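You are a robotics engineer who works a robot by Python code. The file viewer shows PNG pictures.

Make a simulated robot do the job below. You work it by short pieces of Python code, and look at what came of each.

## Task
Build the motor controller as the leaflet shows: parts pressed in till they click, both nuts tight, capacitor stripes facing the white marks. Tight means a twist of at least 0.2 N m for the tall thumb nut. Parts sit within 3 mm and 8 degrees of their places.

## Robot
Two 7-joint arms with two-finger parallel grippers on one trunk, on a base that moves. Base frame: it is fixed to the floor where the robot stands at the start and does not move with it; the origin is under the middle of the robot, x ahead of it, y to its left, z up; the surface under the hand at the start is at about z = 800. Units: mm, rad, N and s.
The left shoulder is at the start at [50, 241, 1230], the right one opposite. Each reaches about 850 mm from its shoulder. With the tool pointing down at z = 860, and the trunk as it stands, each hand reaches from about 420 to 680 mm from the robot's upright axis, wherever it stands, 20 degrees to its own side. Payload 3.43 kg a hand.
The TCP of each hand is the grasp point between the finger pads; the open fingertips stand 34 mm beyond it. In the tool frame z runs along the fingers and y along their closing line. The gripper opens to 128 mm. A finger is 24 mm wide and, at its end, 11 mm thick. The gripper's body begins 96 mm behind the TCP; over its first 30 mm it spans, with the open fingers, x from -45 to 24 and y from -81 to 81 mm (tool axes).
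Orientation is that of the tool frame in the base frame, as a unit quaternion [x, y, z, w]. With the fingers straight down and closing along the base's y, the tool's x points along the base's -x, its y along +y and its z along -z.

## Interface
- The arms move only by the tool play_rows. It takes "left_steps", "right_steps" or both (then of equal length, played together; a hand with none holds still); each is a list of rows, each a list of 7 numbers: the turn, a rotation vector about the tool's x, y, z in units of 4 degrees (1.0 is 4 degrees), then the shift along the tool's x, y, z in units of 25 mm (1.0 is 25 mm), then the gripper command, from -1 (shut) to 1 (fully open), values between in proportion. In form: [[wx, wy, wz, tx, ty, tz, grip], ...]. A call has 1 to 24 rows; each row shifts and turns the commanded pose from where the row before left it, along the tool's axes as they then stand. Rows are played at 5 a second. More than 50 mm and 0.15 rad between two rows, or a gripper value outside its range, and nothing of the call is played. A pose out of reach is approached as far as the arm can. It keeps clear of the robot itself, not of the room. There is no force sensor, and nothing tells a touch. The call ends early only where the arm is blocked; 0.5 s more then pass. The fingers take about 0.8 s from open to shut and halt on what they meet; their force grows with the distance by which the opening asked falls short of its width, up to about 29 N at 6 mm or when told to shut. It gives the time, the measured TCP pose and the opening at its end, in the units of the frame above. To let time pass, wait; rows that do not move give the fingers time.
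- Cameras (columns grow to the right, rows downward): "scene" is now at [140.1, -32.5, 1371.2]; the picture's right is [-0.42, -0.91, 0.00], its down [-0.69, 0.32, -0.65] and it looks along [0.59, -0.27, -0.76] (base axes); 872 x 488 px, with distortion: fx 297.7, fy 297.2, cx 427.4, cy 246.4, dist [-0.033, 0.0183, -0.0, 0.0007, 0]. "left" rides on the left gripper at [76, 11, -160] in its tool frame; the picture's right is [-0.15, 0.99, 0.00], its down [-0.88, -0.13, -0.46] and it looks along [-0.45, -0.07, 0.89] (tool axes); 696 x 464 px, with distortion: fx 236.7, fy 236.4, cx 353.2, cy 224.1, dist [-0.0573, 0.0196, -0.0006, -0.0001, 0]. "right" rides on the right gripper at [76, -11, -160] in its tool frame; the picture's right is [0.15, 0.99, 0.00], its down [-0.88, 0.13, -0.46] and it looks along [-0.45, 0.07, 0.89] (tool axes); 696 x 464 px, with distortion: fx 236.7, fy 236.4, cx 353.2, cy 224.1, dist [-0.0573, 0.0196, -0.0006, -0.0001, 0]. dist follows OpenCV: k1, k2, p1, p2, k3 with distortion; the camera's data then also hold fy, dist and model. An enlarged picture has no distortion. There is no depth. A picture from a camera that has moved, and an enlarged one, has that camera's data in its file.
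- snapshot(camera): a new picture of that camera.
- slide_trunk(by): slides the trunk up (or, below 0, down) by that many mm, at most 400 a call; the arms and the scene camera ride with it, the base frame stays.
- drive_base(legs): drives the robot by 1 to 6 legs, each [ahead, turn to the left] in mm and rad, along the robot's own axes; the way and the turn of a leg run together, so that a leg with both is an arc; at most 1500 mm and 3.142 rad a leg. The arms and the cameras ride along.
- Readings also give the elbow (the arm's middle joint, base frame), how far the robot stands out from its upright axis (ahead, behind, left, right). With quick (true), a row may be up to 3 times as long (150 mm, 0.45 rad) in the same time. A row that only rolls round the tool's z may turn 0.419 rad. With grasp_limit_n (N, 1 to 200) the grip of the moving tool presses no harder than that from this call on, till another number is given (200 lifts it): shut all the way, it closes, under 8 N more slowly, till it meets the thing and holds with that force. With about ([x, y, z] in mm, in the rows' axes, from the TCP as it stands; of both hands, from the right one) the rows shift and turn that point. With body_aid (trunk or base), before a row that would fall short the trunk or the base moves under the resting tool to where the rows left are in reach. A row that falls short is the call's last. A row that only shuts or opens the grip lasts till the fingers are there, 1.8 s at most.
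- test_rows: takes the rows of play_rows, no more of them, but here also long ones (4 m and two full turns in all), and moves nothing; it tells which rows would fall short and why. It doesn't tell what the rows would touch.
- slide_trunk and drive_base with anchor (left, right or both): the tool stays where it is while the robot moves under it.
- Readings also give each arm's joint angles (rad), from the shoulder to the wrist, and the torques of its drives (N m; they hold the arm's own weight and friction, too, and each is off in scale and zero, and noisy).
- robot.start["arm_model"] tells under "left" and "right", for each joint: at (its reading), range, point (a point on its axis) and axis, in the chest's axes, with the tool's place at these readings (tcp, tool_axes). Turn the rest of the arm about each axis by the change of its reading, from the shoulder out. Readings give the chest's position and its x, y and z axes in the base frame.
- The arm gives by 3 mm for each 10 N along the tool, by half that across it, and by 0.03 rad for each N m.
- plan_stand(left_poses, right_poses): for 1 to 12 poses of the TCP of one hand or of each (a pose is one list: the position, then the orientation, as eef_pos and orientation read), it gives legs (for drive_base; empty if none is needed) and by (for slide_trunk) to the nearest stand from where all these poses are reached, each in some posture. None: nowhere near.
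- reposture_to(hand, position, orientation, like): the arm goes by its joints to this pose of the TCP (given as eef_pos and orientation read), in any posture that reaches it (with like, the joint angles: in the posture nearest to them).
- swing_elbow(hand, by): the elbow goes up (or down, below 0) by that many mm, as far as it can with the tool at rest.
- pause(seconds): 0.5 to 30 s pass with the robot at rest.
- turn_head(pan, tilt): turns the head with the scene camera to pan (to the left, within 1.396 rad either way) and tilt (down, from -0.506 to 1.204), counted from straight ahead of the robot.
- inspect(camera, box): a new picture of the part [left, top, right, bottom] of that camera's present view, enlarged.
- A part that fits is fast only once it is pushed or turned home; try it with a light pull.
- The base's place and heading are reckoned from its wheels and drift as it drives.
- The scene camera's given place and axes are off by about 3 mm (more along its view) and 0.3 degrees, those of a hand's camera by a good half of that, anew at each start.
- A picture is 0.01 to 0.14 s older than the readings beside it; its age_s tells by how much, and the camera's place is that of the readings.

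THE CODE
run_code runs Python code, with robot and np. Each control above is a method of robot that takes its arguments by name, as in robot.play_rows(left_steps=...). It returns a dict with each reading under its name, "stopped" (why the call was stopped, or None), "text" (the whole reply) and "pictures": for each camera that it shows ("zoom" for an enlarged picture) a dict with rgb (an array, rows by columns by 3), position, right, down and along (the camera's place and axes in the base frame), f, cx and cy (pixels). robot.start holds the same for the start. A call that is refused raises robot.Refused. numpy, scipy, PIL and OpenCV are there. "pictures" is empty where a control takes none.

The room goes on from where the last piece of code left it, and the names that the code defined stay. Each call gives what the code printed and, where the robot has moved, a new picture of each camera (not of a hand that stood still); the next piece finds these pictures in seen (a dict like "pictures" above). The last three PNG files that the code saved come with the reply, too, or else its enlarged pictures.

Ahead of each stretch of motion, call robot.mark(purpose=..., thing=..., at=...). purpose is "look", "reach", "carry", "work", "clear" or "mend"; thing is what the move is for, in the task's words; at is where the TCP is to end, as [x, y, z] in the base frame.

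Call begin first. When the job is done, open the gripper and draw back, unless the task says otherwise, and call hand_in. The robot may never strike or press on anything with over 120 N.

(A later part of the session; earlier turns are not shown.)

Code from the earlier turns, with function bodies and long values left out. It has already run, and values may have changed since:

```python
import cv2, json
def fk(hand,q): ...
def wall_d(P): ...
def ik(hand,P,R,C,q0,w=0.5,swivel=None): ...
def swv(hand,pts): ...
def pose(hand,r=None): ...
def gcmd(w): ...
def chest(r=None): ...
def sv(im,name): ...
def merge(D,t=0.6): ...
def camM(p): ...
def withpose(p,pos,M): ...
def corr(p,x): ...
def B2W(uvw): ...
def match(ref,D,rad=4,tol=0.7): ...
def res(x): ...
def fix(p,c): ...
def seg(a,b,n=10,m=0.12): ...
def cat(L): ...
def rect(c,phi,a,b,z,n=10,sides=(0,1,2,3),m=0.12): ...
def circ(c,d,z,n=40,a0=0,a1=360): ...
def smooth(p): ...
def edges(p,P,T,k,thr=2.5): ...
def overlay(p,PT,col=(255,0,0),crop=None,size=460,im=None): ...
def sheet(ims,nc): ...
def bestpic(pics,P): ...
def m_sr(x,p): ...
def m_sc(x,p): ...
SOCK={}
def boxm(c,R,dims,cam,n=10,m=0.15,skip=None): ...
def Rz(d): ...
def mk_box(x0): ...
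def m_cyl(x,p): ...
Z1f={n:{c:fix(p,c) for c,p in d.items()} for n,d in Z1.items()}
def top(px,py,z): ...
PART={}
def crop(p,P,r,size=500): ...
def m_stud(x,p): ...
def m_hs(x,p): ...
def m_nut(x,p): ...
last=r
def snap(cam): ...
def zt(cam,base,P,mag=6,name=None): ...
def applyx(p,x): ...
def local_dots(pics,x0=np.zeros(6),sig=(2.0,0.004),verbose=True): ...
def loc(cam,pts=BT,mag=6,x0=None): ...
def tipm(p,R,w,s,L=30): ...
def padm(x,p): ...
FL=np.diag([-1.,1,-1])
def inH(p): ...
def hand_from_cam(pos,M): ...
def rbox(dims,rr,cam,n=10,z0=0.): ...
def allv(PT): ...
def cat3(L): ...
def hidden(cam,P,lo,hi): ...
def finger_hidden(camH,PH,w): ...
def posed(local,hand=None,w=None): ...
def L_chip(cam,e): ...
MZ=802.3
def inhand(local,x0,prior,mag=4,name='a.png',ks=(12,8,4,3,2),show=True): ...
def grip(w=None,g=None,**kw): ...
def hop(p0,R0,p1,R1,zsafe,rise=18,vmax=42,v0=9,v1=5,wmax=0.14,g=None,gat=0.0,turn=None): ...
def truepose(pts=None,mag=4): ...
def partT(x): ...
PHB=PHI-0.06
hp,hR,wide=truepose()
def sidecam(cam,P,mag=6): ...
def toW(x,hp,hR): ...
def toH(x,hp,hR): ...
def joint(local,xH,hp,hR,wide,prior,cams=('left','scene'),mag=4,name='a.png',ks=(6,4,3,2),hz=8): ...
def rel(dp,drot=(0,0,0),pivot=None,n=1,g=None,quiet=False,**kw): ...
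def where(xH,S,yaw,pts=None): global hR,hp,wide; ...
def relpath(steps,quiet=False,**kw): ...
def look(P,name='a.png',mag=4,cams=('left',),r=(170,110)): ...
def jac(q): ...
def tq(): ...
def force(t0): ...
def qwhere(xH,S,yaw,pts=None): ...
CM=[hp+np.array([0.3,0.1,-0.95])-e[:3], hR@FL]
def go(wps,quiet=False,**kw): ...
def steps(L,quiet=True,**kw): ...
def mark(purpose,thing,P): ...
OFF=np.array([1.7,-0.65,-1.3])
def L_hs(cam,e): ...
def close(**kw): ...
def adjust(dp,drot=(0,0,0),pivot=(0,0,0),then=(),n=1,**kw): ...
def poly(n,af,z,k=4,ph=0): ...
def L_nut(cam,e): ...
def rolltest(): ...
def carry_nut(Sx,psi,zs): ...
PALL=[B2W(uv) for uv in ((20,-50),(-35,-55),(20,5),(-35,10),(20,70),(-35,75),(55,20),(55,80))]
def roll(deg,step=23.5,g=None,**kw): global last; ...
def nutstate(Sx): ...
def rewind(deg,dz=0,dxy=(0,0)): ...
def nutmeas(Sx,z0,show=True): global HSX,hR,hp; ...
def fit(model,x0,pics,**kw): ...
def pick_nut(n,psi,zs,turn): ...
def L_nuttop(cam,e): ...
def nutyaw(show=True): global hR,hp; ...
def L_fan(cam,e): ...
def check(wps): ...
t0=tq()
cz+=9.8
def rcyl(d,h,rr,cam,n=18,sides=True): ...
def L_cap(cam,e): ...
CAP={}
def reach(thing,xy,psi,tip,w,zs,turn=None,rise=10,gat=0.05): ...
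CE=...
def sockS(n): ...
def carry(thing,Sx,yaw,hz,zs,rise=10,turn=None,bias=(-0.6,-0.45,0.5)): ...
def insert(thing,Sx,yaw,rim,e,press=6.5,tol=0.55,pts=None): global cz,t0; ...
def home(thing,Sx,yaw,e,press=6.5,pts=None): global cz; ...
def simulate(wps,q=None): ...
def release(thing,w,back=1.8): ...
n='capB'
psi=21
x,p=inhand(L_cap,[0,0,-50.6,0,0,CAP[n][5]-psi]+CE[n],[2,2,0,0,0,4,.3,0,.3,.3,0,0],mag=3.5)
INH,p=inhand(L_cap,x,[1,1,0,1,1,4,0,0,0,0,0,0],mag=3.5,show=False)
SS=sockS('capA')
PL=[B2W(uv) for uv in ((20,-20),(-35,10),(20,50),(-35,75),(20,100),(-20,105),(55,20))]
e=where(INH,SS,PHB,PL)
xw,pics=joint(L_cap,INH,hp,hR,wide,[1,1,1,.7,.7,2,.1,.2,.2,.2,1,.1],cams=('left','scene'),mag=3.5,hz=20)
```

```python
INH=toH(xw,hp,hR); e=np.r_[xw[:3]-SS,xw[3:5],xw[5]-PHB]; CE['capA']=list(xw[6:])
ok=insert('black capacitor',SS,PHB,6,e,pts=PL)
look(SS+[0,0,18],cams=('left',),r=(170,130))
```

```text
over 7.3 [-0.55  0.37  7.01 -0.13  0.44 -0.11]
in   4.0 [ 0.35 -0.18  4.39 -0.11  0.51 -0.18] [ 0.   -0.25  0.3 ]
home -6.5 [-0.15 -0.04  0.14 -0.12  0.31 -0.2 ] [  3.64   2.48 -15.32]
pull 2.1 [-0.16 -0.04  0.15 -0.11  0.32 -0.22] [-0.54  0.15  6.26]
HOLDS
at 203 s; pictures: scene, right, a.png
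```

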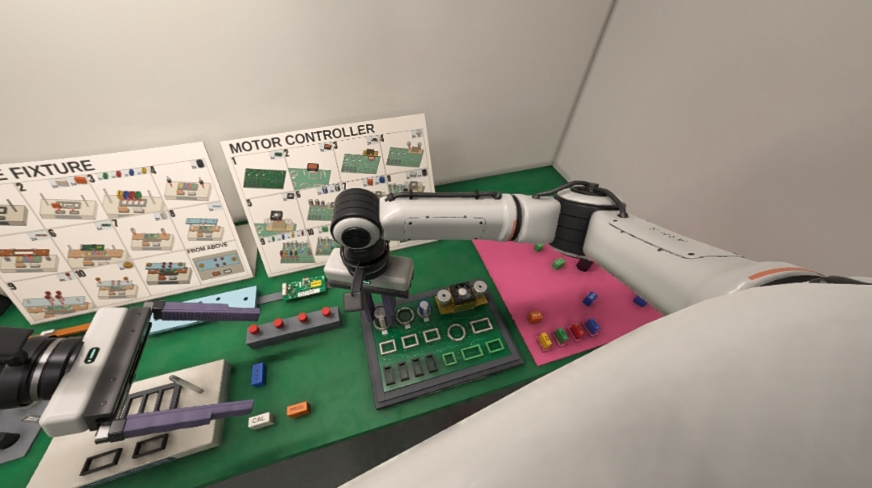

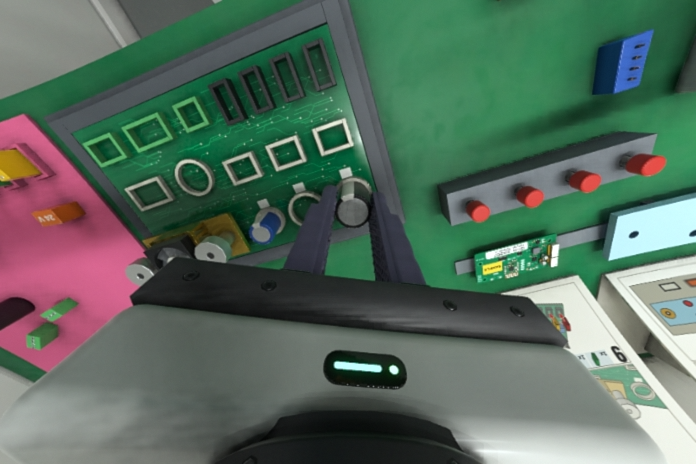

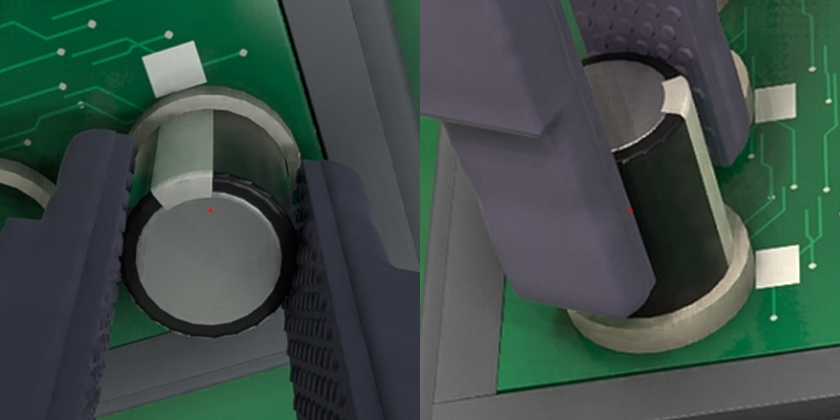

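```python
release('black capacitor',38)
n='capA'; psi=12
reach('black capacitor',CAP[n][:2],psi,16,40,908,gat=0.1)
x,p=inhand(L_cap,[0,0,-50.6,0,0,CAP[n][5]-psi]+CE[n],[2,2,0,0,0,4,0,0,0,0,0,0],mag=3.5,name='b.png')
if np.hypot(x[0],x[1])<1.6:
    close()
    INH,p=inhand(L_cap,x,[1,1,0,1,1,4,0,0,0,0,0,0],mag=3.5,show=False)
    SS=sockS('capB')
    carry('black capacitor',SS,PHB,9.5,924,rise=8)
    e=where(INH,SS,PHB,PL)
    xw,pics=joint(L_cap,INH,hp,hR,wide,[1,1,1,.7,.7,2],cams=('left','scene'),mag=3.5,hz=20); print(xw[:3]-SS,xw[3:5],xw[5]-PHB)
```

```text
open 37.8
sim: end q [ 0.89  1.49 -1.28  1.56  1.52 -1.18 -0.13] elbow wall min 120 hand wall min 76 swivel 105
18 rows: every row is in reach
t 208.5 aim [ 558.05 -380.37  852.3 ] yaw 12.00 read-aim [-2.15  2.27  1.5 ] w 39.8 q [ 0.81  1.48 -1.2   1.57  1.5  -1.2  -0.11] elbow wall 123
in hand [  0.54  -1.07 -50.6    0.     0.    72.16] {'n': 96, 'med': 0.24, 'inl': 0.85}
grip 28.6
in hand [  0.66  -0.1  -50.6   -0.01  -0.5   72.45] {'n': 78, 'med': 0.24, 'inl': 0.88}
sim: end q [ 0.99  0.52 -1.23  1.84  1.1  -1.72  2.6 ] elbow wall min 117 hand wall min 76 swivel 66
19 rows: every row is in reach
t 213.6 aim [604.88  56.98 880.1 ] yaw -80.81 read-aim [-0.48  1.12  0.6 ] w 28.6 q [ 1.04  0.53 -1.29  1.83  1.13 -1.67  2.62] elbow wall 318
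dots 67 true-read [ 1.94 -0.25 -2.13] [-0.13  0.08  0.18] | true-given cam [2.06 0.71 1.58] [0.09 0.1  0.08]
part-socket [ 0.56  0.5   8.47 -0.4   0.27  0.32]
joint [605.83  57.5  828.17  -0.12   0.41  -8.61] {'n': 173, 'med': 0.24, 'inl': 0.87} inH [  0.38  -0.28 -50.41  -0.1   -0.19  71.88]
[0.34 0.74 8.67] [-0.12  0.41] -0.24878767387140144
at 214 s; pictures: scene, right, b.png, a.png
```

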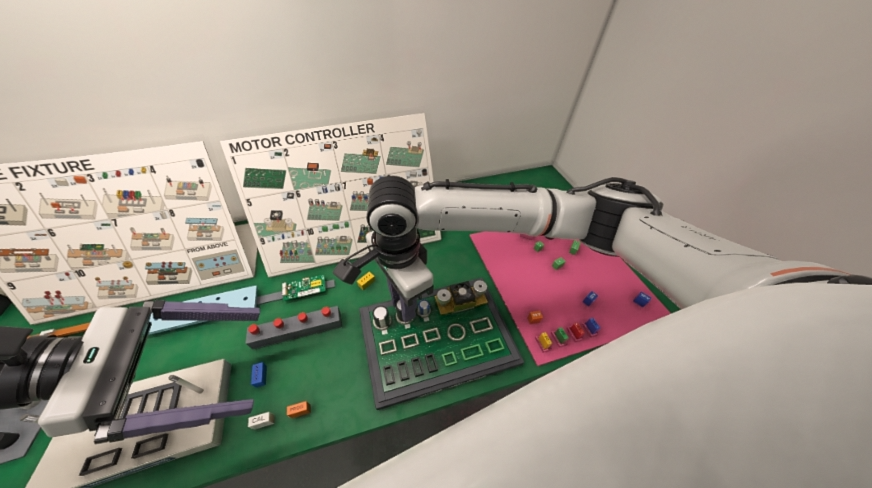

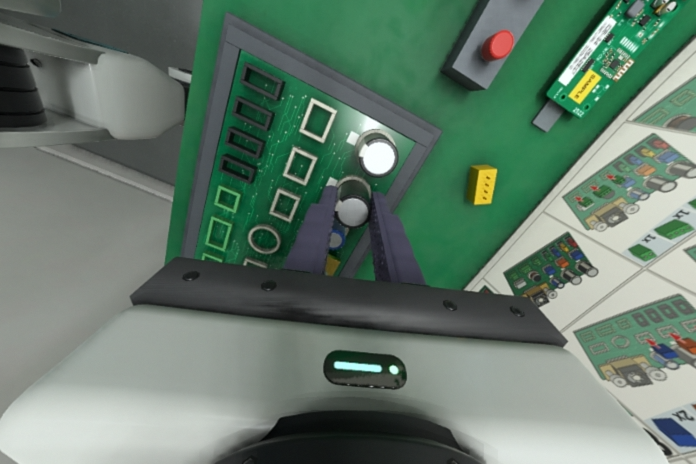

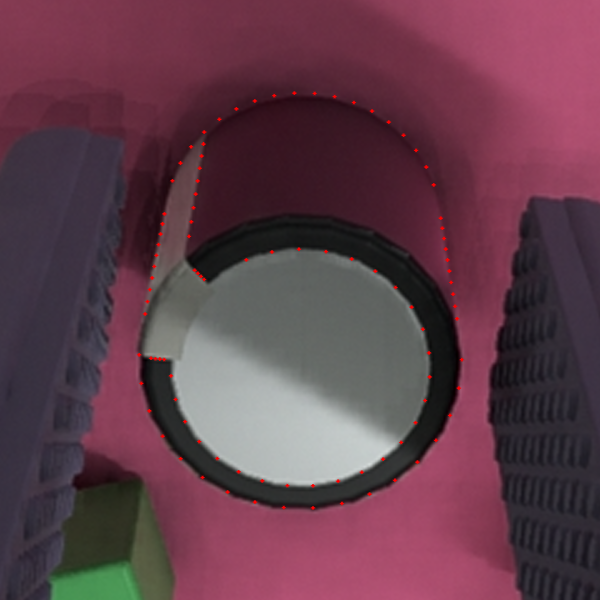

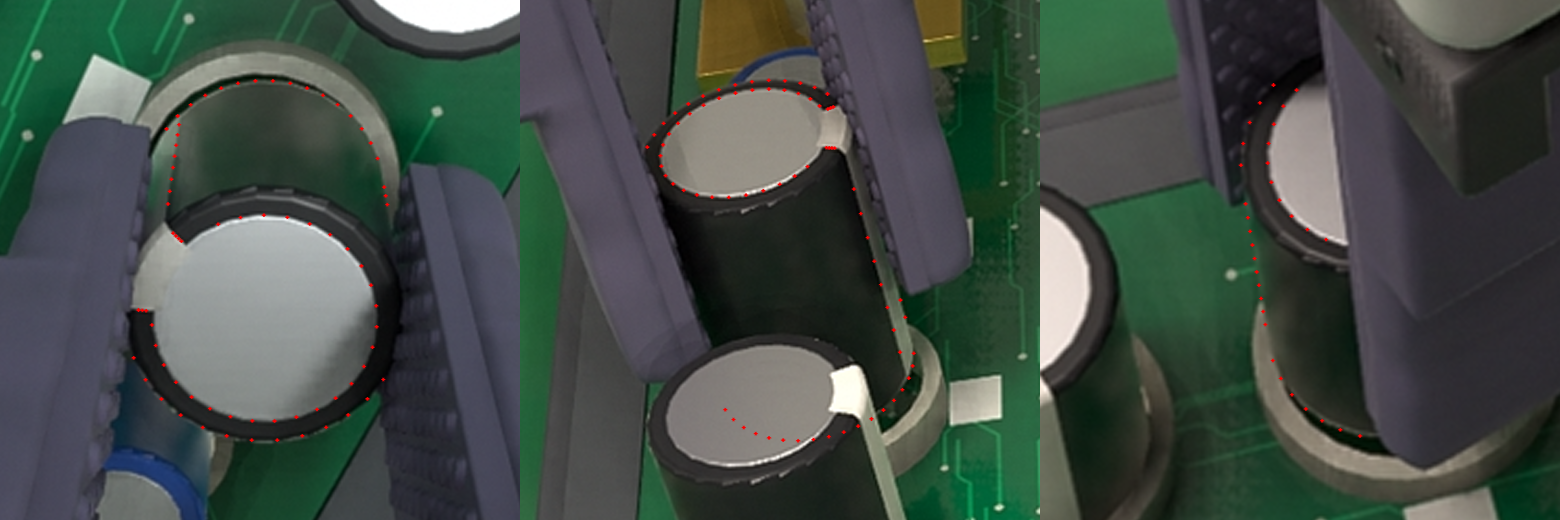

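```python
INH=toH(xw,hp,hR); e=np.r_[xw[:3]-SS,xw[3:5],xw[5]-PHB]
ok=insert('black capacitor',SS,PHB,6,e,pts=PL)
look(SS+[0,0,18],cams=('left',),r=(170,130))
def L_box(cam,e): return rbox(e[:3],e[3],cam,n=12)
BOX={}
for n,dims in dict(r24=(16,22,24),r12a=(16,22,24),r12b=(16,22,24),rf=(18,32,16),t2=(15,15.2,21),t3=(15,22.8,21),t4=(15,30.4,21),f20=(24,9,28),f30=(24,9,28),f10=(24,9,28),f15=(24,9,28)).items():
    pics=list(Z1f[n].values()); m=posed(L_box); P=PART[n]
    x,i=fit(m,[P[0],P[1],MZ,0,0,P[3],*dims,1.0],pics,ks=(4,3,2),prior=[1,1,0,0,0,2,.3,.3,.5,.3]); BOX[n]=x; print(n,x[[0,1,5,6,7,8,9]],i)
```

```text
over 7.3 [-0.63  0.14  7.72 -0.41 -0.04 -0.27]
in   3.3 [ 0.14 -0.18  3.95 -0.44 -0.02 -0.33] [ 0.36  0.59 -0.99]
home -6.5 [-0.1  -0.13  0.02 -0.31  0.01 -0.35] [  3.4    3.35 -15.74]
pull 2.0 [-0.11 -0.14  0.   -0.33  0.03 -0.36] [-1.04 -0.33  5.15]
HOLDS
r24 [ 494.88 -185.05  -16.04   15.9    21.85   24.12    1.25] {'n': 257, 'med': 0.24, 'inl': 0.92}
r12a [ 480.54 -322.01   14.91   16.02   22.08   24.06    1.4 ] {'n': 282, 'med': 0.32, 'inl': 0.84}
r12b [ 431.62 -423.57  -70.08   15.86   21.97   24.21    1.26] {'n': 273, 'med': 0.18, 'inl': 0.82}
rf [ 695.32 -317.29  -46.69   17.85   31.56   15.69    0.33] {'n': 278, 'med': 0.31, 'inl': 0.76}
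t2 [ 647.34 -315.77  -84.95   14.63   15.01   21.02    0.66] {'n': 250, 'med': 0.22, 'inl': 0.9}
t3 [ 584.66 -324.83    3.75   14.76   22.54   21.11    0.83] {'n': 286, 'med': 0.16, 'inl': 0.89}
t4 [ 608.13 -396.33   33.66   14.93   30.23   20.85    0.89] {'n': 276, 'med': 0.24, 'inl': 0.88}
f20 [ 445.66 -169.51   -8.31   23.86    9.     28.03    0.96] {'n': 229, 'med': 0.21, 'inl': 0.79}
f30 [ 440.37 -205.16   -8.59   23.8     9.2    28.12    1.41] {'n': 211, 'med': 0.25, 'inl': 0.77}
f10 [ 435.08 -240.81   -8.99   23.6     8.93   28.03    0.83] {'n': 232, 'med': 0.34, 'inl': 0.72}
f15 [ 429.9  -276.37   -8.62   24.22    9.85   28.26    2.43] {'n': 222, 'med': 0.45, 'inl': 0.64}
at 216 s; pictures: scene, right, a.png
```

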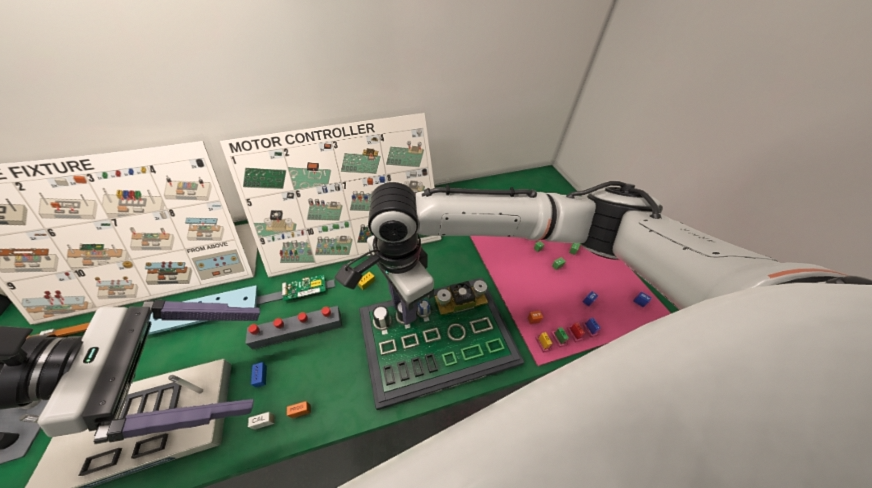

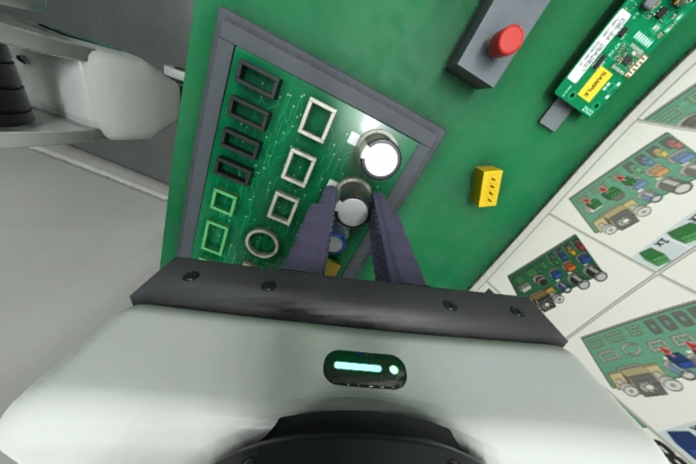

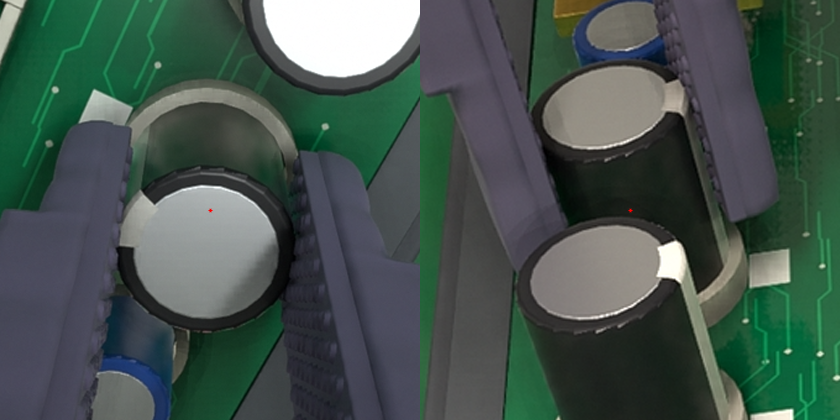

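```python
def fetch(n,thing,sock,tip,w,dims,psi,zs0,zs1,hz,pts,cams=('left','scene'),mag=4.5,gat=0.05,xl=None):
    """pick a box part and hold it over its socket; returns the measured offset"""
    global INH,SS,xw
    B=BOX[n]; reach(thing,B[:2],psi,tip,w,zs0,gat=gat)
    x,p=inhand(L_box,[0,0,-34.6-tip,0,0,B[5]-psi]+list(dims),[2,2,0,0,0,3,0,0,0,0],mag=mag,show=False)
    im=overlay(p,posed(L_box,w=w)(x,p),size=520)
    if np.hypot(x[0],x[1])>1.8 or abs((x[5]-(B[5]-psi)))>3: sv(im,'a.png'); raise SystemError('part not where expected')
    close()
    x[1]=0; x[5]=round(x[5]/90)*90
    INH,p=inhand(L_box,x,[1,1,0,.3,.3,1,0,0,0,0],mag=mag,show=False,ks=(6,4,3,2))
    SS=sockS(sock)
    carry(thing,SS,PHB,hz,zs1,rise=8)
    e=where(INH,SS,PHB,pts)
    xw,pics=joint(L_box,INH,hp,hR,wide,[1,1,1,.5,.5,1],cams=cams,mag=mag,hz=dims[2]/2)
    m=posed(L_box,hand=(hp,hR),w=last['right_grip_width'])
    sv(sheet([cv2.resize(im,(400,400))]+[overlay(p,m(xw,p),size=400) for p in pics],len(pics)+1),'a.png')
    e=np.r_[xw[:3]-SS,xw[3:5],(xw[5]-PHB+180)%360-180]; print('joint - socket',e); return e
release('black capacitor',38)
PM=[B2W(uv) for uv in ((-30,-60),(-30,-15),(-30,30),(-35,75),(15,-40),(15,10),(15,60),(-60,-20))]
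e=fetch('r12b','blue relay','rel3',9,32,(16,22,24.1,1.25),BOX['r12b'][5],908,885,9.3,PM)
```

```text
open 38.1
sim: end q [ 0.84  1.82 -1.52  1.75  1.65 -0.9   1.13] elbow wall min 112 hand wall min 35 swivel 124
19 rows: every row is in reach
t 221.6 aim [ 431.62 -423.57  845.3 ] yaw -70.08 read-aim [-2.22  2.77  2.2 ] w 32.5 q [ 0.79  1.82 -1.49  1.75  1.64 -0.88  1.14] elbow wall 110
in hand [  1.81   0.36 -43.6    0.     0.     0.39] {'n': 48, 'med': 0.18, 'inl': 0.94}
Traceback (most recent call last):
  File "code84", line 21, in <module>
    e=fetch('r12b','blue relay','rel3',9,32,(16,22,24.1,1.25),BOX['r12b'][5],908,885,9.3,PM)
  File "code84", line 8, in fetch
    if np.hypot(x[0],x[1])>1.8 or abs((x[5]-(B[5]-psi)))>3: sv(im,'a.png'); raise SystemError('part not where expected')
                                                                            ^^^^^^^^^^^^^^^^^^^^^^^^^^^^^^^^^^^^^^^^^^^^
SystemError: part not where expected
at 222 s; pictures: scene, right, a.png
```

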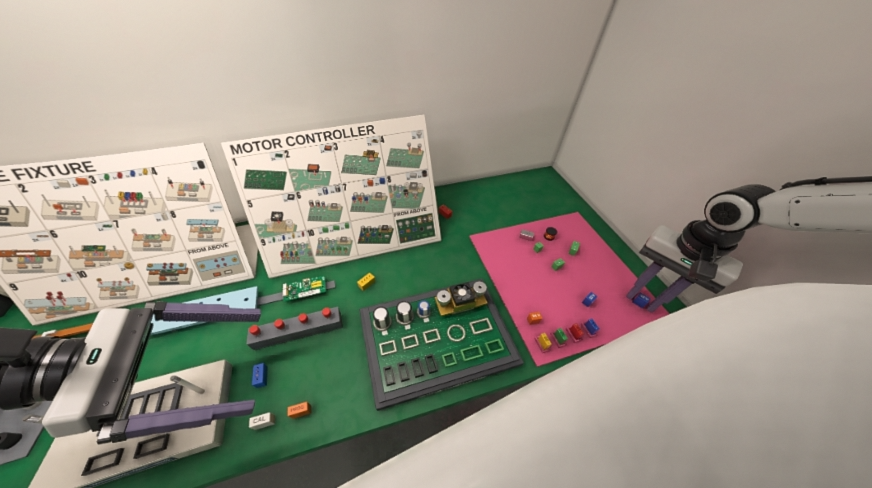

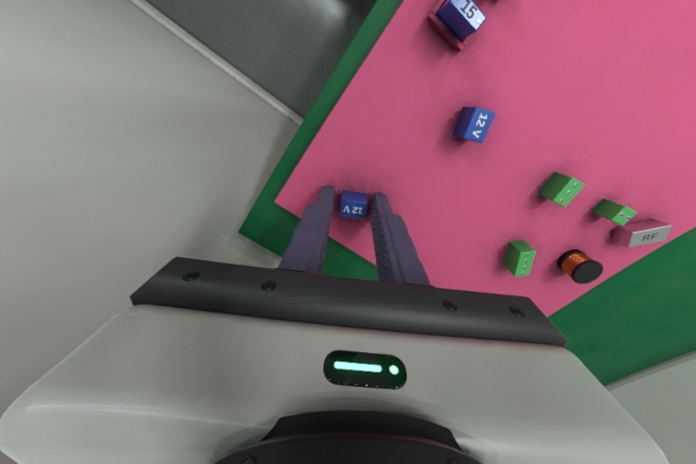

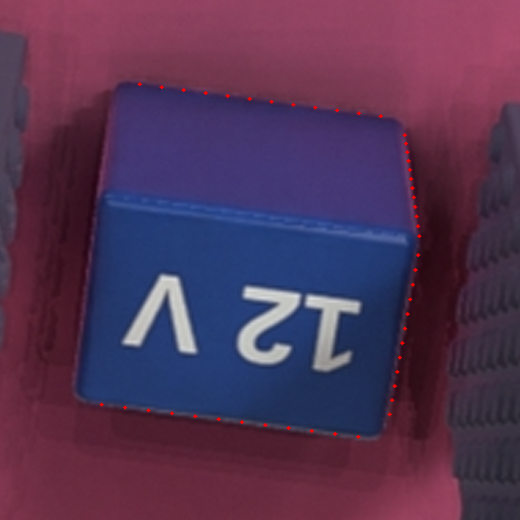

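```python
def rbox(dims,rr,cam,n=10,z0=0.):
    hd=np.array(dims)/2; c=np.array([0,0,z0+hd[2]]); I=np.eye(3); Ps=[];Ts=[];Vs=[]
    for ax in range(3):
        o=[i for i in range(3) if i!=ax]
        for s1 in (1,-1):
            for s2 in (1,-1):
                mid=c+s1*(hd[o[0]]-rr)*I[o[0]]+s2*(hd[o[1]]-rr)*I[o[1]]
                nv=np.cross(I[ax],cam-mid); nv/=np.linalg.norm(nv)
                if nv@(s1*I[o[0]]+s2*I[o[1]])<0: nv=-nv
                v=(nv[o[0]]*s1>-0.002)&(nv[o[1]]*s2>-0.002)
                L=hd[ax]-rr-0.7; P,T=seg(mid+nv*rr-L*I[ax],mid+nv*rr+L*I[ax],n,0.0); Ps.append(P);Ts.append(T);Vs.append(np.full(n,v))
    return np.concatenate(Ps),np.concatenate(Ts),np.concatenate(Vs)
def take(n,thing,sock,tip,w,dims,psi,zs1,hz,pts,cams=('left','scene'),mag=4.5):
    global INH,SS,xw
    B=BOX[n]
    x,p=inhand(L_box,[0,0,-34.6-tip,0,0,B[5]-psi]+list(dims),[2,2,0,0,0,3,0,0,0,0],mag=mag,show=False)
    im=overlay(p,posed(L_box,w=w)(x,p),size=400)
    if abs(x[0])>3 or abs(x[1])>1.8 or abs((x[5]-(B[5]-psi)))>3: sv(im,'a.png'); raise SystemError('part not where expected')
    if abs(x[1])>0.7:
        d=(CM[1]@FL)@np.array([0,x[1],0]); steps([(d[0],d[1],0),(0,0,0,-1)]); print('grip',last['right_grip_width'])
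    else: close()
    x[1]=-0.1; x[5]=round(x[5]/90)*90
    INH,p=inhand(L_box,x,[1,.3,0,0,0,.5,0,0,0,0],mag=mag,show=False,ks=(6,4,3,2))
    SS=sockS(sock)
    carry(thing,SS,PHB,hz,zs1,rise=8)
    e=where(INH,SS,PHB,pts)
    xw,pics=joint(L_box,INH,hp,hR,wide,[1,1,1,.5,.5,1],cams=cams,mag=mag,hz=dims[2]/2)
    m=posed(L_box,hand=(hp,hR),w=last['right_grip_width'])
    sv(sheet([im]+[overlay(p,m(xw,p),size=400) for p in pics],len(pics)+1),'a.png')
    e=np.r_[xw[:3]-SS,xw[3:5],(xw[5]-PHB+180)%360-180]; print('joint - socket',e); return e
def fetch(n,thing,sock,tip,w,dims,psi,zs0,zs1,hz,pts,gat=0.05,**kw):
    reach(thing,BOX[n][:2]+np.array([0.3,-0.6]),psi,tip,w,zs0,gat=gat)
    return take(n,thing,sock,tip,w,dims,psi,zs1,hz,pts,**kw)
REL=(16,22,24.1,1.25)
e=take('r12b','blue relay','rel3',9,32,REL,BOX['r12b'][5],885,9.3,PM)
```

```text
in hand [  1.86   0.25 -43.6    0.     0.    -0.94] {'n': 72, 'med': 0.35, 'inl': 0.83}
grip 20.8
in hand [  1.81  -0.1  -43.6    0.     0.     0.3 ] {'n': 24, 'med': 0.25, 'inl': 0.67}
sim: end q [ 1.01  0.71 -1.37  2.09  1.12 -1.62  1.48] elbow wall min 113 hand wall min 35 swivel 74
17 rows: every row is in reach
t 226.2 aim [542.83  25.15 872.9 ] yaw -8.66 read-aim [-0.23  2.25  0.4 ] w 20.8 q [ 0.99  0.7  -1.34  2.09  1.11 -1.65  1.48] elbow wall 267
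dots 52 true-read [ 0.78 -0.6  -1.53] [-0.11 -0.14  0.17] | true-given cam [-0.36  0.07  1.36] [-0.15  0.07  0.06]
part-socket [-0.13  0.95  8.67 -0.32  0.11 -0.11]
Traceback (most recent call last):
  File "code85", line 36, in <module>
    e=take('r12b','blue relay','rel3',9,32,REL,BOX['r12b'][5],885,9.3,PM)
  File "code85", line 28, in take
    xw,pics=joint(L_box,INH,hp,hR,wide,[1,1,1,.5,.5,1],cams=cams,mag=mag,hz=dims[2]/2)
            ~~~~~^^^^^^^^^^^^^^^^^^^^^^^^^^^^^^^^^^^^^^^^^^^^^^^^^^^^^^^^^^^^^^^^^^^^^
  File "code35", line 16, in joint
    sv(sheet([overlay(p,m(x,p),size=520) for p in pics],3),name); print('joint',x[:6],i,'inH',toH(x,hp,hR)[:6])
              ~~~~~~~^^^^^^^^^^^^^^^^^^^
  File "code21", line 50, in overlay
    lo=uv.min(0); hi=uv.max(0); c=(lo+hi)/2; r=crop or max(hi-lo)/2*1.35+8; sc=size/(2*r)
ValueError: zero-size array to reduction operation minimum which has no identity
at 226 s; pictures: scene, right, 1858_zoom.png, 1859_zoom.png, 1860_zoom.png
```

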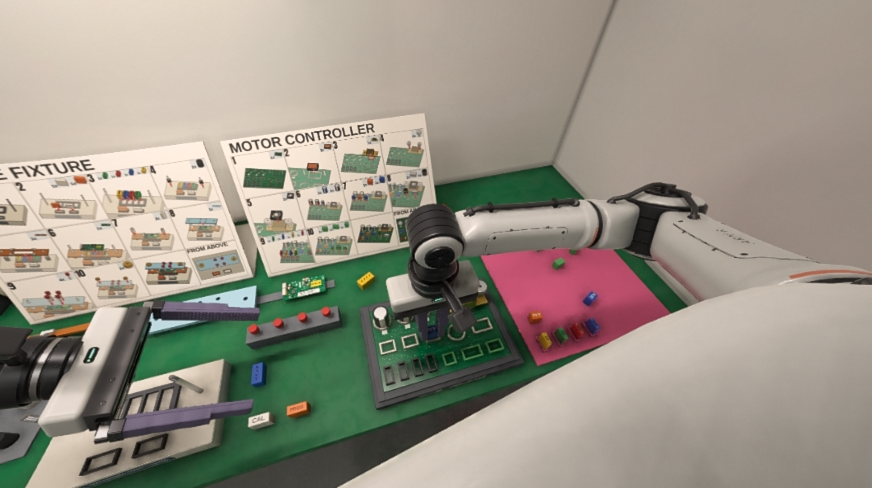

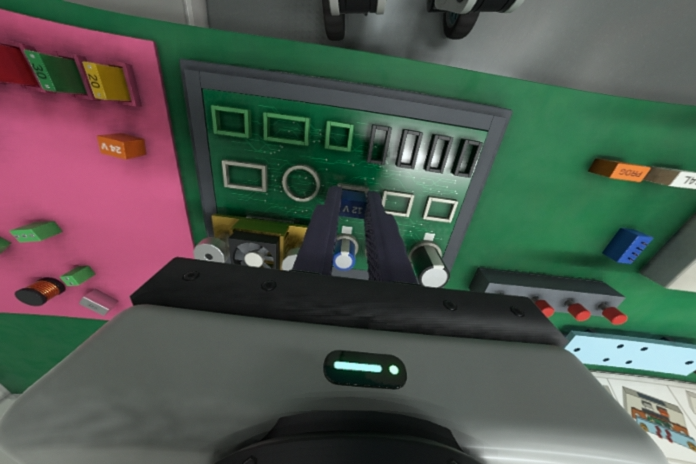

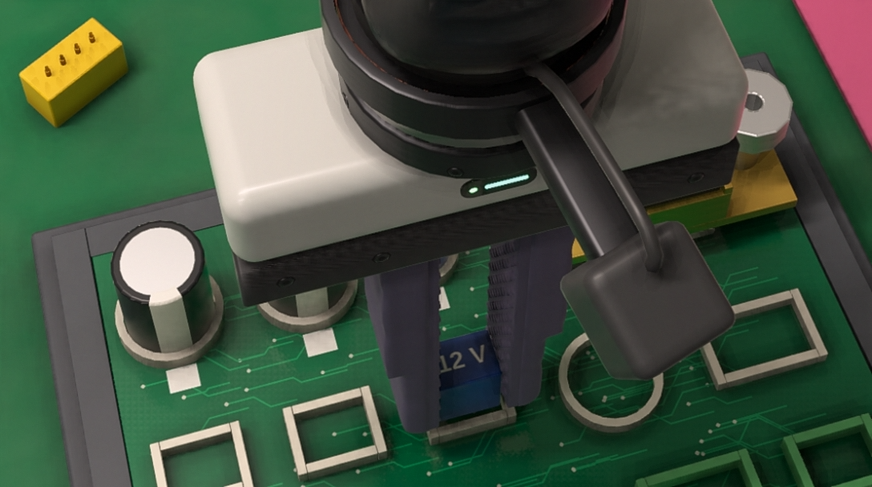

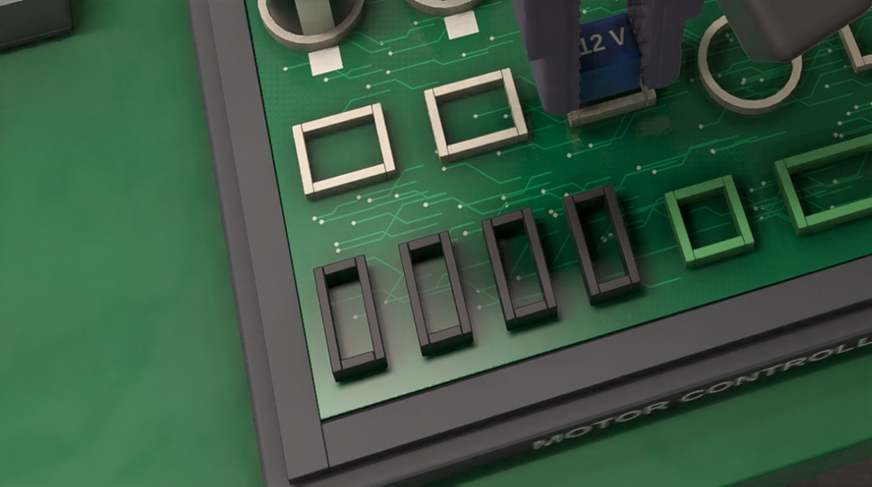

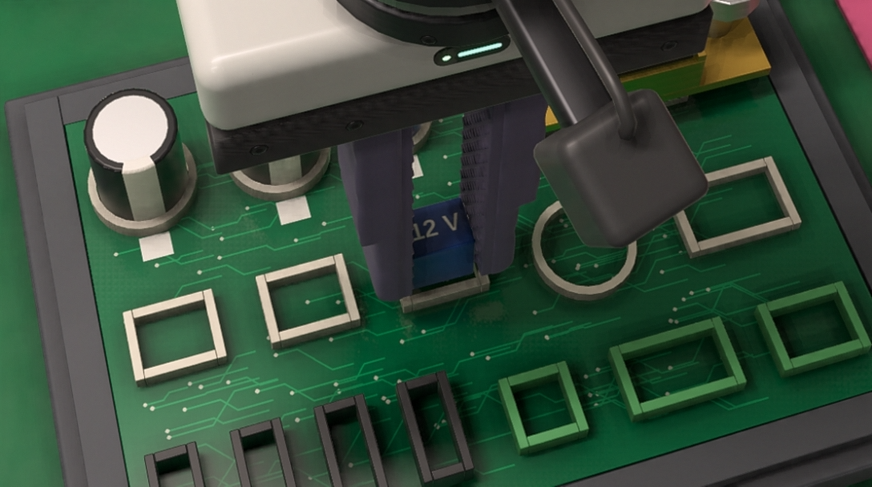

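```python
_ov0=overlay
def overlay(p,PT,**kw):
    P=PT[0] if isinstance(PT,tuple) else PT
    if len(P)==0: return np.zeros((kw.get('size',460),)*2+(3,),np.uint8)
    return _ov0(p,PT,**kw)
def handfit(local,Sx,yaw,sock,mag=5,prior=(1,.15,0,0,0,.5),hz=10):
    xw=toW(INH,hp,hR); p=withpose(zt('right',wide,xw[:3]+[0,0,hz],mag),wide['position'],camM(wide))
    m=posed(local,w=last['right_grip_width']-0.5); pH=inH(p)
    x,i=fit(m,INH,[pH],ks=(5,3,2),prior=list(prior)+[0]*(len(INH)-6))
    xw=toW(x,hp,hR); e=np.r_[xw[:3]-Sx,xw[3:5],(xw[5]-yaw+180)%360-180]; print('hand fit',x[:6],i,'part-socket',e)
    s=SOCK[sock]; ms=m_sr(s,None) if len(s)==7 else m_sc(s,None)
    P,T=m(x,pH); im=overlay(p,cat([(P@hR.T+hp,T),ms]),size=560)
    return x,e,im
x,e,im=handfit(L_box,SS,PHB,'rel3'); sv(im,'a.png')
```

```text
hand fit [  1.62  -0.1  -43.6    0.     0.     0.09] {'n': 24, 'med': 0.17, 'inl': 0.92} part-socket [-0.32  0.98  8.67 -0.32  0.11 -0.32]
at 226 s; pictures: a.png
```

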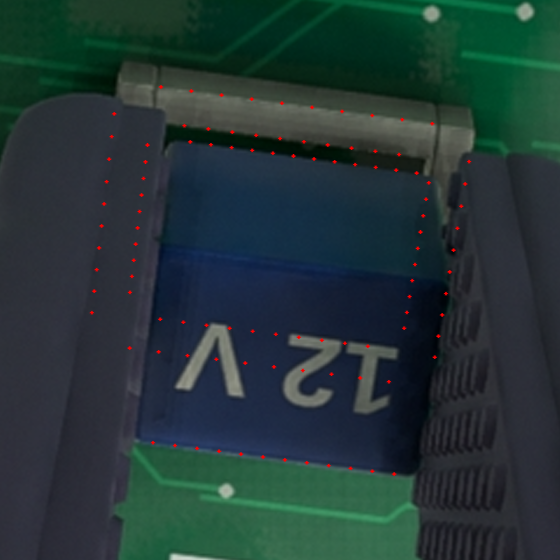

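```python
INH=x
ok=insert('blue relay',SS,PHB,6,e,pts=PM)
x,e,im=handfit(L_box,SS,PHB,'rel3',prior=(1,.15,0,0,0,.5)); sv(im,'a.png')
```

```text
over 7.3 [ 0.25 -0.3   7.6  -0.32  0.13  0.18]
in   3.4 [ 0.21 -0.48  3.4  -0.35  0.09  0.15] [ 0.26  0.22 -0.87]
home -6.5 [-0.08 -0.09  0.19 -0.37 -0.19  0.14] [  2.84   3.19 -19.61]
pull 2.2 [-0.09 -0.1   0.2  -0.33 -0.14  0.14] [-1.23 -0.97  5.69]
HOLDS
hand fit [  1.71  -0.1  -43.6    0.     0.     1.47] {'n': 20, 'med': 0.4, 'inl': 0.65} part-socket [-0.   -0.11  0.2  -0.33 -0.14  1.51]
at 229 s; pictures: scene, right, a.png
```

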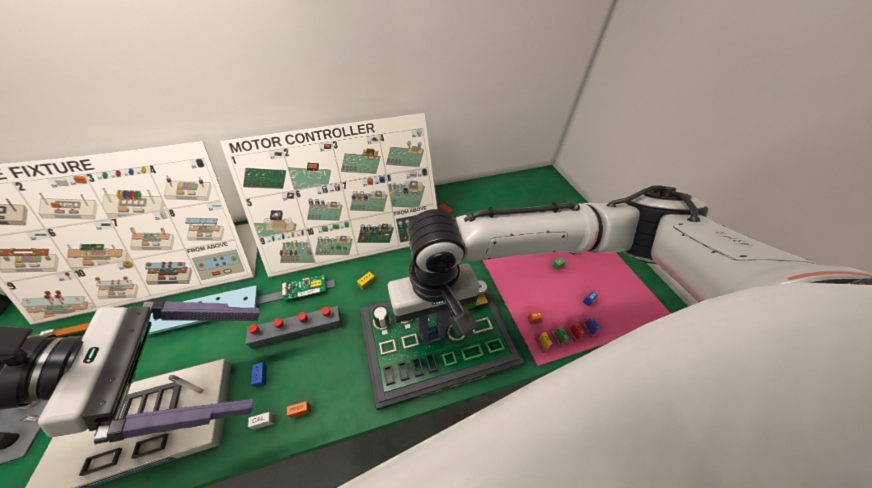

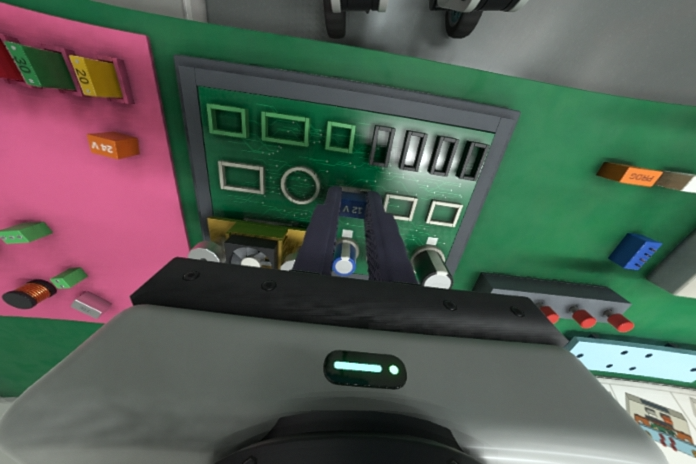

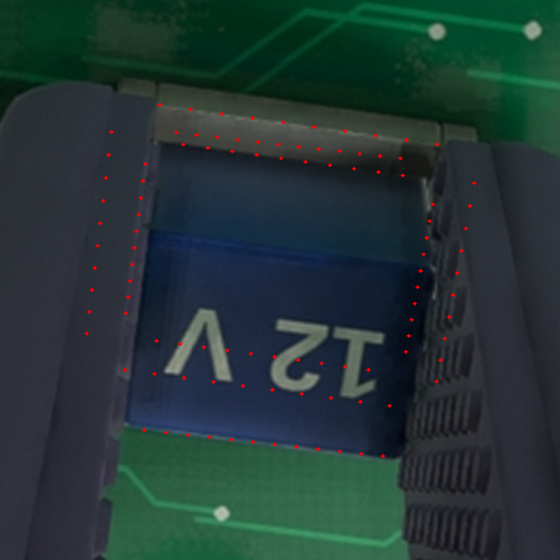

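```python
def take(n,thing,sock,tip,w,dims,psi,zs1,hz,pts,mag=4.5,local=None,zin=None):
    global INH,SS
    B=BOX[n]; local=local or L_box; z=zin or -34.6-tip; nz=[0]*len(dims)
    x,p=inhand(local,[0,0,z,0,0,B[5]-psi]+list(dims),[2,2,0,0,0,3]+nz,mag=mag,show=False)
    im=overlay(p,posed(local,w=w)(x,p),size=400)
    if abs(x[0])>3 or abs(x[1])>1.8 or abs((x[5]-(B[5]-psi)))>3: sv(im,'a.png'); raise SystemError('part not where expected')
    if abs(x[1])>0.7:
        d=(CM[1]@FL)@np.array([0,x[1],0]); steps([(d[0],d[1],0),(0,0,0,-1)]); print('grip',last['right_grip_width'])
    else: close()
    x[1]=-0.1; x[5]=round(x[5]/90)*90
    INH,p=inhand(local,x,[1,.1,0,0,0,0]+nz,mag=mag,show=False,ks=(6,4,3,2))
    SS=sockS(sock)
    carry(thing,SS,PHB,hz,zs1,rise=8,bias=(-0.3,-0.8,0.5))
    e=qwhere(INH,SS,PHB,pts)
    x,e,im2=handfit(local,SS,PHB,sock,prior=(1,.1,0,0,0,.1),hz=dims[2]/2)
    sv(sheet([im,cv2.resize(im2,(400,400))],2),'a.png')
    if np.abs(x[:2]-INH[:2]).max()>0.6 or abs(x[5]-INH[5])>1.2 or np.hypot(e[0],e[1])>2.5: raise SystemError('check the part in the hand')
    INH=x; return e
release('blue relay',29)
e=fetch('r24','orange relay','rel2',9,31,REL,BOX['r24'][5],883,891,9.3,PM)
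ok=insert('orange relay',SS,PHB,6,e,pts=PM)
```

```text
open 28.9
sim: end q [ 0.81  1.43 -1.32  2.2   1.18 -1.23  1.11] elbow wall min 123 hand wall min 260 swivel 99
11 rows: every row is in reach
t 232.6 aim [ 495.18 -185.65  845.3 ] yaw -16.04 read-aim [-2.48  2.05  0.1 ] w 30.9 q [ 0.75  1.42 -1.26  2.2   1.17 -1.25  1.11] elbow wall 130
in hand [  0.57  -0.8  -43.6    0.     0.     0.47] {'n': 72, 'med': 0.31, 'inl': 0.65}
grip 20.8
in hand [  0.12  -0.1  -43.6    0.     0.     0.  ] {'n': 24, 'med': 0.29, 'inl': 1.0}
sim: end q [ 0.99  0.55 -1.33  2.02  1.09 -1.7   1.52] elbow wall min 123 hand wall min 259 swivel 69
12 rows: every row is in reach
t 236.1 aim [551.1   67.14 872.9 ] yaw -8.36 read-aim [-1.    1.06 -0.3 ] w 20.8 q [ 0.99  0.56 -1.35  2.    1.09 -1.68  1.52] elbow wall 310
hand fit [ -0.03  -0.1  -43.6    0.     0.    -0.01] {'n': 23, 'med': 0.29, 'inl': 0.83} part-socket [-0.02  0.55  8.4  -0.06 -0.01 -0.12]
over 7.3 [ 0.19  0.39  6.95 -0.05 -0.04 -0.14]
in   4.0 [-0.38 -0.83  3.85 -0.33  0.11  0.2 ] [ 0.09  0.18 -0.01]
home -6.5 [ 0.51 -0.2  -1.6  -0.33 -0.01  0.22] [  2.     2.1  -11.71]
pull 0.4 [ 0.5  -0.21 -1.58 -0.29  0.03  0.19] [-0.94 -0.99  6.63]
HOLDS
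at 239 s; pictures: scene, right, a.png
```

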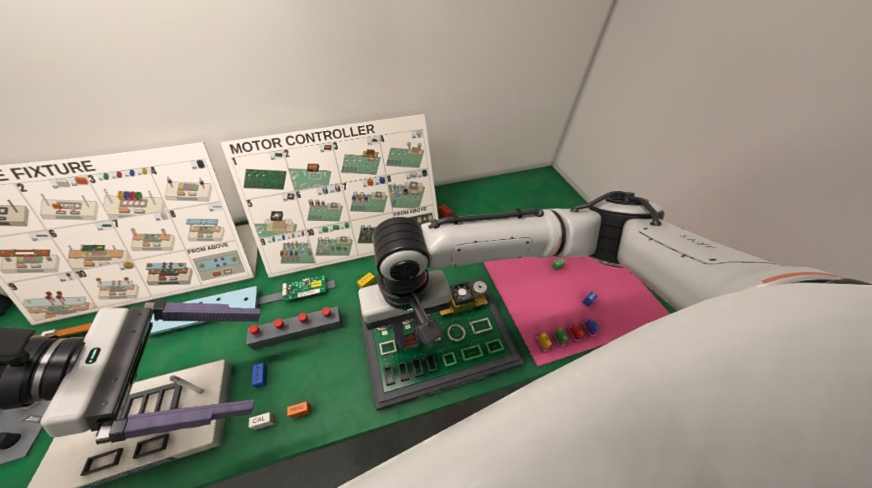

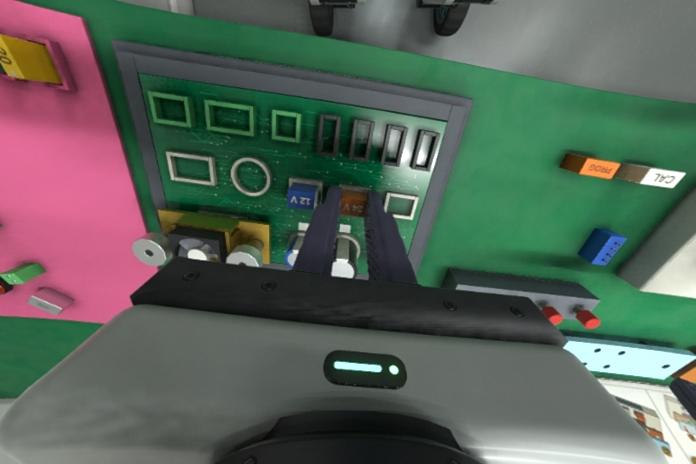

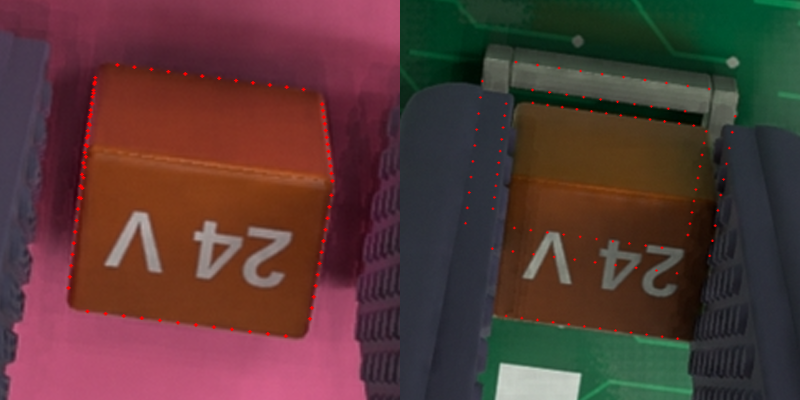

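```python
def take(n,thing,sock,tip,w,dims,psi,zs1,hz,pts,mag=4.5,local=None):
    global INH,SS
    B=BOX[n]; local=local or L_box; nz=[0]*len(dims)
    zr=MZ-(pose('right')[0][2]-1.4)
    x,p=inhand(local,[0,0,zr,0,0,B[5]-psi]+list(dims),[2,2,1,0,0,3]+nz,mag=mag,show=False)
    z=0.5*zr+0.5*np.clip(x[2],zr-1.5,zr+1.5); print('z by reading %.2f, by size %.2f'%(zr,x[2]))
    x[0]+=(x[2]-z)*0.4; x[2]=z
    m=posed(local,w=w); x,i=fit(m,x,[p],ks=(4,3,2),prior=[2,2,0,0,0,3]+nz)
    im=overlay(p,m(x,p),size=400)
    if abs(x[0])>3 or abs(x[1])>1.8 or abs((x[5]-(B[5]-psi)))>3: sv(im,'a.png'); raise SystemError('part not where expected')
    dz=float(-34.3-tip-z); dz=dz if abs(dz)>1.2 else 0
    if abs(x[1])>0.7 or dz:
        d=(CM[1]@FL)@np.array([0,x[1],0]); steps([(d[0],d[1],0),(0,0,0,-1)]); print('grip',last['right_grip_width'])
    else: close()
    x[1]=-0.1; x[5]=round(x[5]/90)*90
    INH,p=inhand(local,x,[1,.1,0,0,0,0]+nz,mag=mag,show=False,ks=(6,4,3,2))
    SS=sockS(sock)
    carry(thing,SS,PHB,hz,zs1,rise=8,bias=(-0.3,-0.8,0.5))
    e=qwhere(INH,SS,PHB,pts)
    x,e,im2=handfit(local,SS,PHB,sock,prior=(1,.1,0,0,0,.1),hz=dims[2]/2)
    sv(sheet([im,cv2.resize(im2,(400,400))],2),'a.png')
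    if np.abs(x[:2]-INH[:2]).max()>0.6 or abs(x[5]-INH[5])>1.2 or np.hypot(e[0],e[1])>2.5: raise SystemError('check the part in the hand')
    INH=x; return e
release('orange relay',29)
e=fetch('r12a','blue relay','rel1',9.5,31,REL,BOX['r12a'][5],883,891,9.3,PL)
ok=insert('blue relay',SS,PHB,6,e,pts=PL)
```

```text
open 29.0
sim: end q [ 0.83  1.68 -1.4   1.95  1.42 -1.02  0.07] elbow wall min 113 hand wall min 122 swivel 114
15 rows: every row is in reach
t 243.4 aim [ 480.84 -322.61  845.8 ] yaw 14.91 read-aim [-1.74  2.11  1.6 ] w 31.0 q [ 0.77  1.68 -1.33  1.96  1.42 -1.02  0.08] elbow wall 114
in hand [ -0.66  -0.79 -43.61   0.     0.     0.78] {'n': 72, 'med': 0.22, 'inl': 0.81}
z by reading -43.70, by size -43.61
grip 20.9
in hand [  0.21  -0.1  -43.65   0.     0.     0.  ] {'n': 24, 'med': 0.19, 'inl': 1.0}
sim: end q [ 1.    0.41 -1.34  1.92  1.08 -1.72  1.55] elbow wall min 113 hand wall min 122 swivel 66
16 rows: every row is in reach
t 247.9 aim [557.35 109.74 872.95] yaw -8.36 read-aim [-0.35  2.16  0.85] w 20.9 q [ 1.02  0.41 -1.37  1.9   1.09 -1.69  1.55] elbow wall 354
hand fit [  0.07  -0.1  -43.65   0.     0.     0.06] {'n': 24, 'med': 0.07, 'inl': 1.0} part-socket [ 0.36  0.87  9.12 -0.08  0.06  0.21]
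over 7.3 [-0.26 -0.44  6.36 -0.03  0.08 -0.3 ]
in   4.6 [ 0.21 -0.14  3.36 -0.1   0.11  0.04] [-0.17  0.16  0.78]
home -6.5 [ 0.19 -0.11 -0.83 -0.12  0.02  0.18] [  3.48   3.2  -17.74]
pull 1.2 [ 0.18 -0.12 -0.81 -0.1   0.1   0.15] [-0.42 -0.88  3.85]
HOLDS
at 251 s; pictures: scene, right, a.png
```

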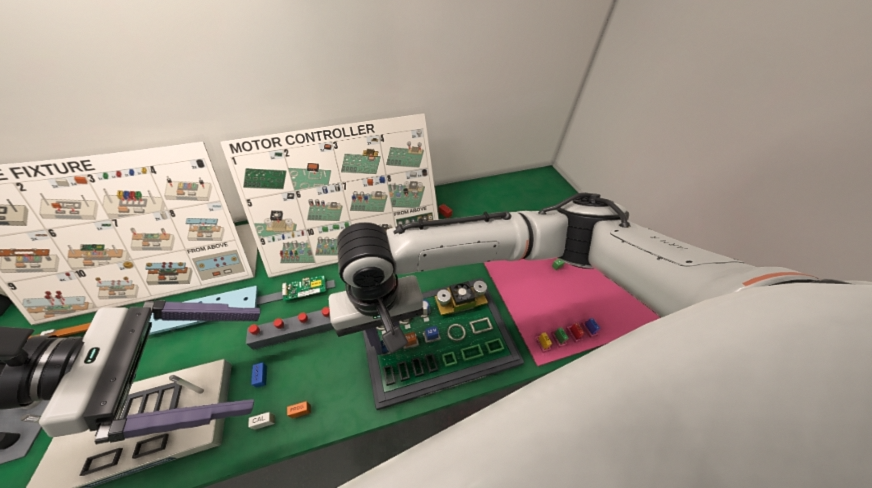

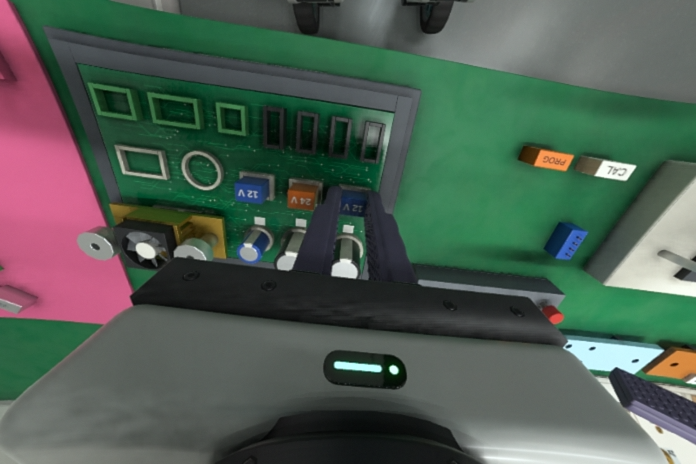

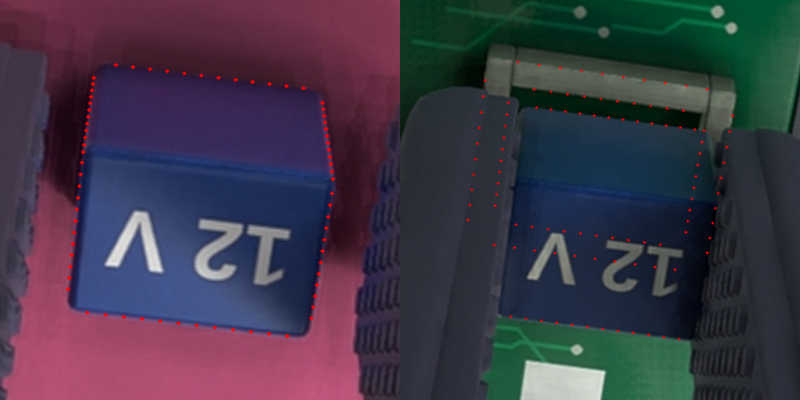

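```python
def L_ind(cam,e):
    d,h,rr,t=e
    P,T,v=rcyl(d,h,rr,cam,sides=False); L=[(P,T,v)]
    return cat3(L)
pics=list(Z1f['ind'].values()); m=posed(L_ind)
IX,i=fit(m,[*PART['ind'][:2],MZ,0,0,0,28,24,1,4],pics,ks=(4,3,2),prior=[1,1,0,0,0,0,.3,.5,.3,0]); print(IX,i)
release('blue relay',29)
psi=25
reach('coil',IX[:2]+[0.3,-0.6],psi,9,38,908,gat=0.1)
zr=MZ-(pose('right')[0][2]-1.4); print(zr)
x,p=inhand(L_ind,[0,0,zr,0,0,0]+list(IX[6:]),[2,2,0,0,0,0,.3,.3,.3,0],mag=4); print(x[6:])
```

```text
[ 671.2  -373.32  802.3     0.      0.      0.     27.68   24.15    1.26    4.  ] {'n': 130, 'med': 0.25, 'inl': 0.82}
open 28.8
sim: end q [ 1.01  1.09 -1.19  1.07  1.41 -1.35 -0.48] elbow wall min 159 hand wall min 96 swivel 89
19 rows: every row is in reach
t 256.3 aim [ 671.5  -373.92  845.3 ] yaw 25.00 read-aim [-0.8   1.72  1.1 ] w 37.7 q [ 1.    1.08 -1.16  1.08  1.39 -1.36 -0.46] elbow wall 178
-42.700000000000045
in hand [  0.85   0.51 -42.7    0.     0.     0.  ] {'n': 36, 'med': 0.3, 'inl': 0.86}
[28.4  24.09  5.99  4.  ]
at 256 s; pictures: scene, right, a.png
```

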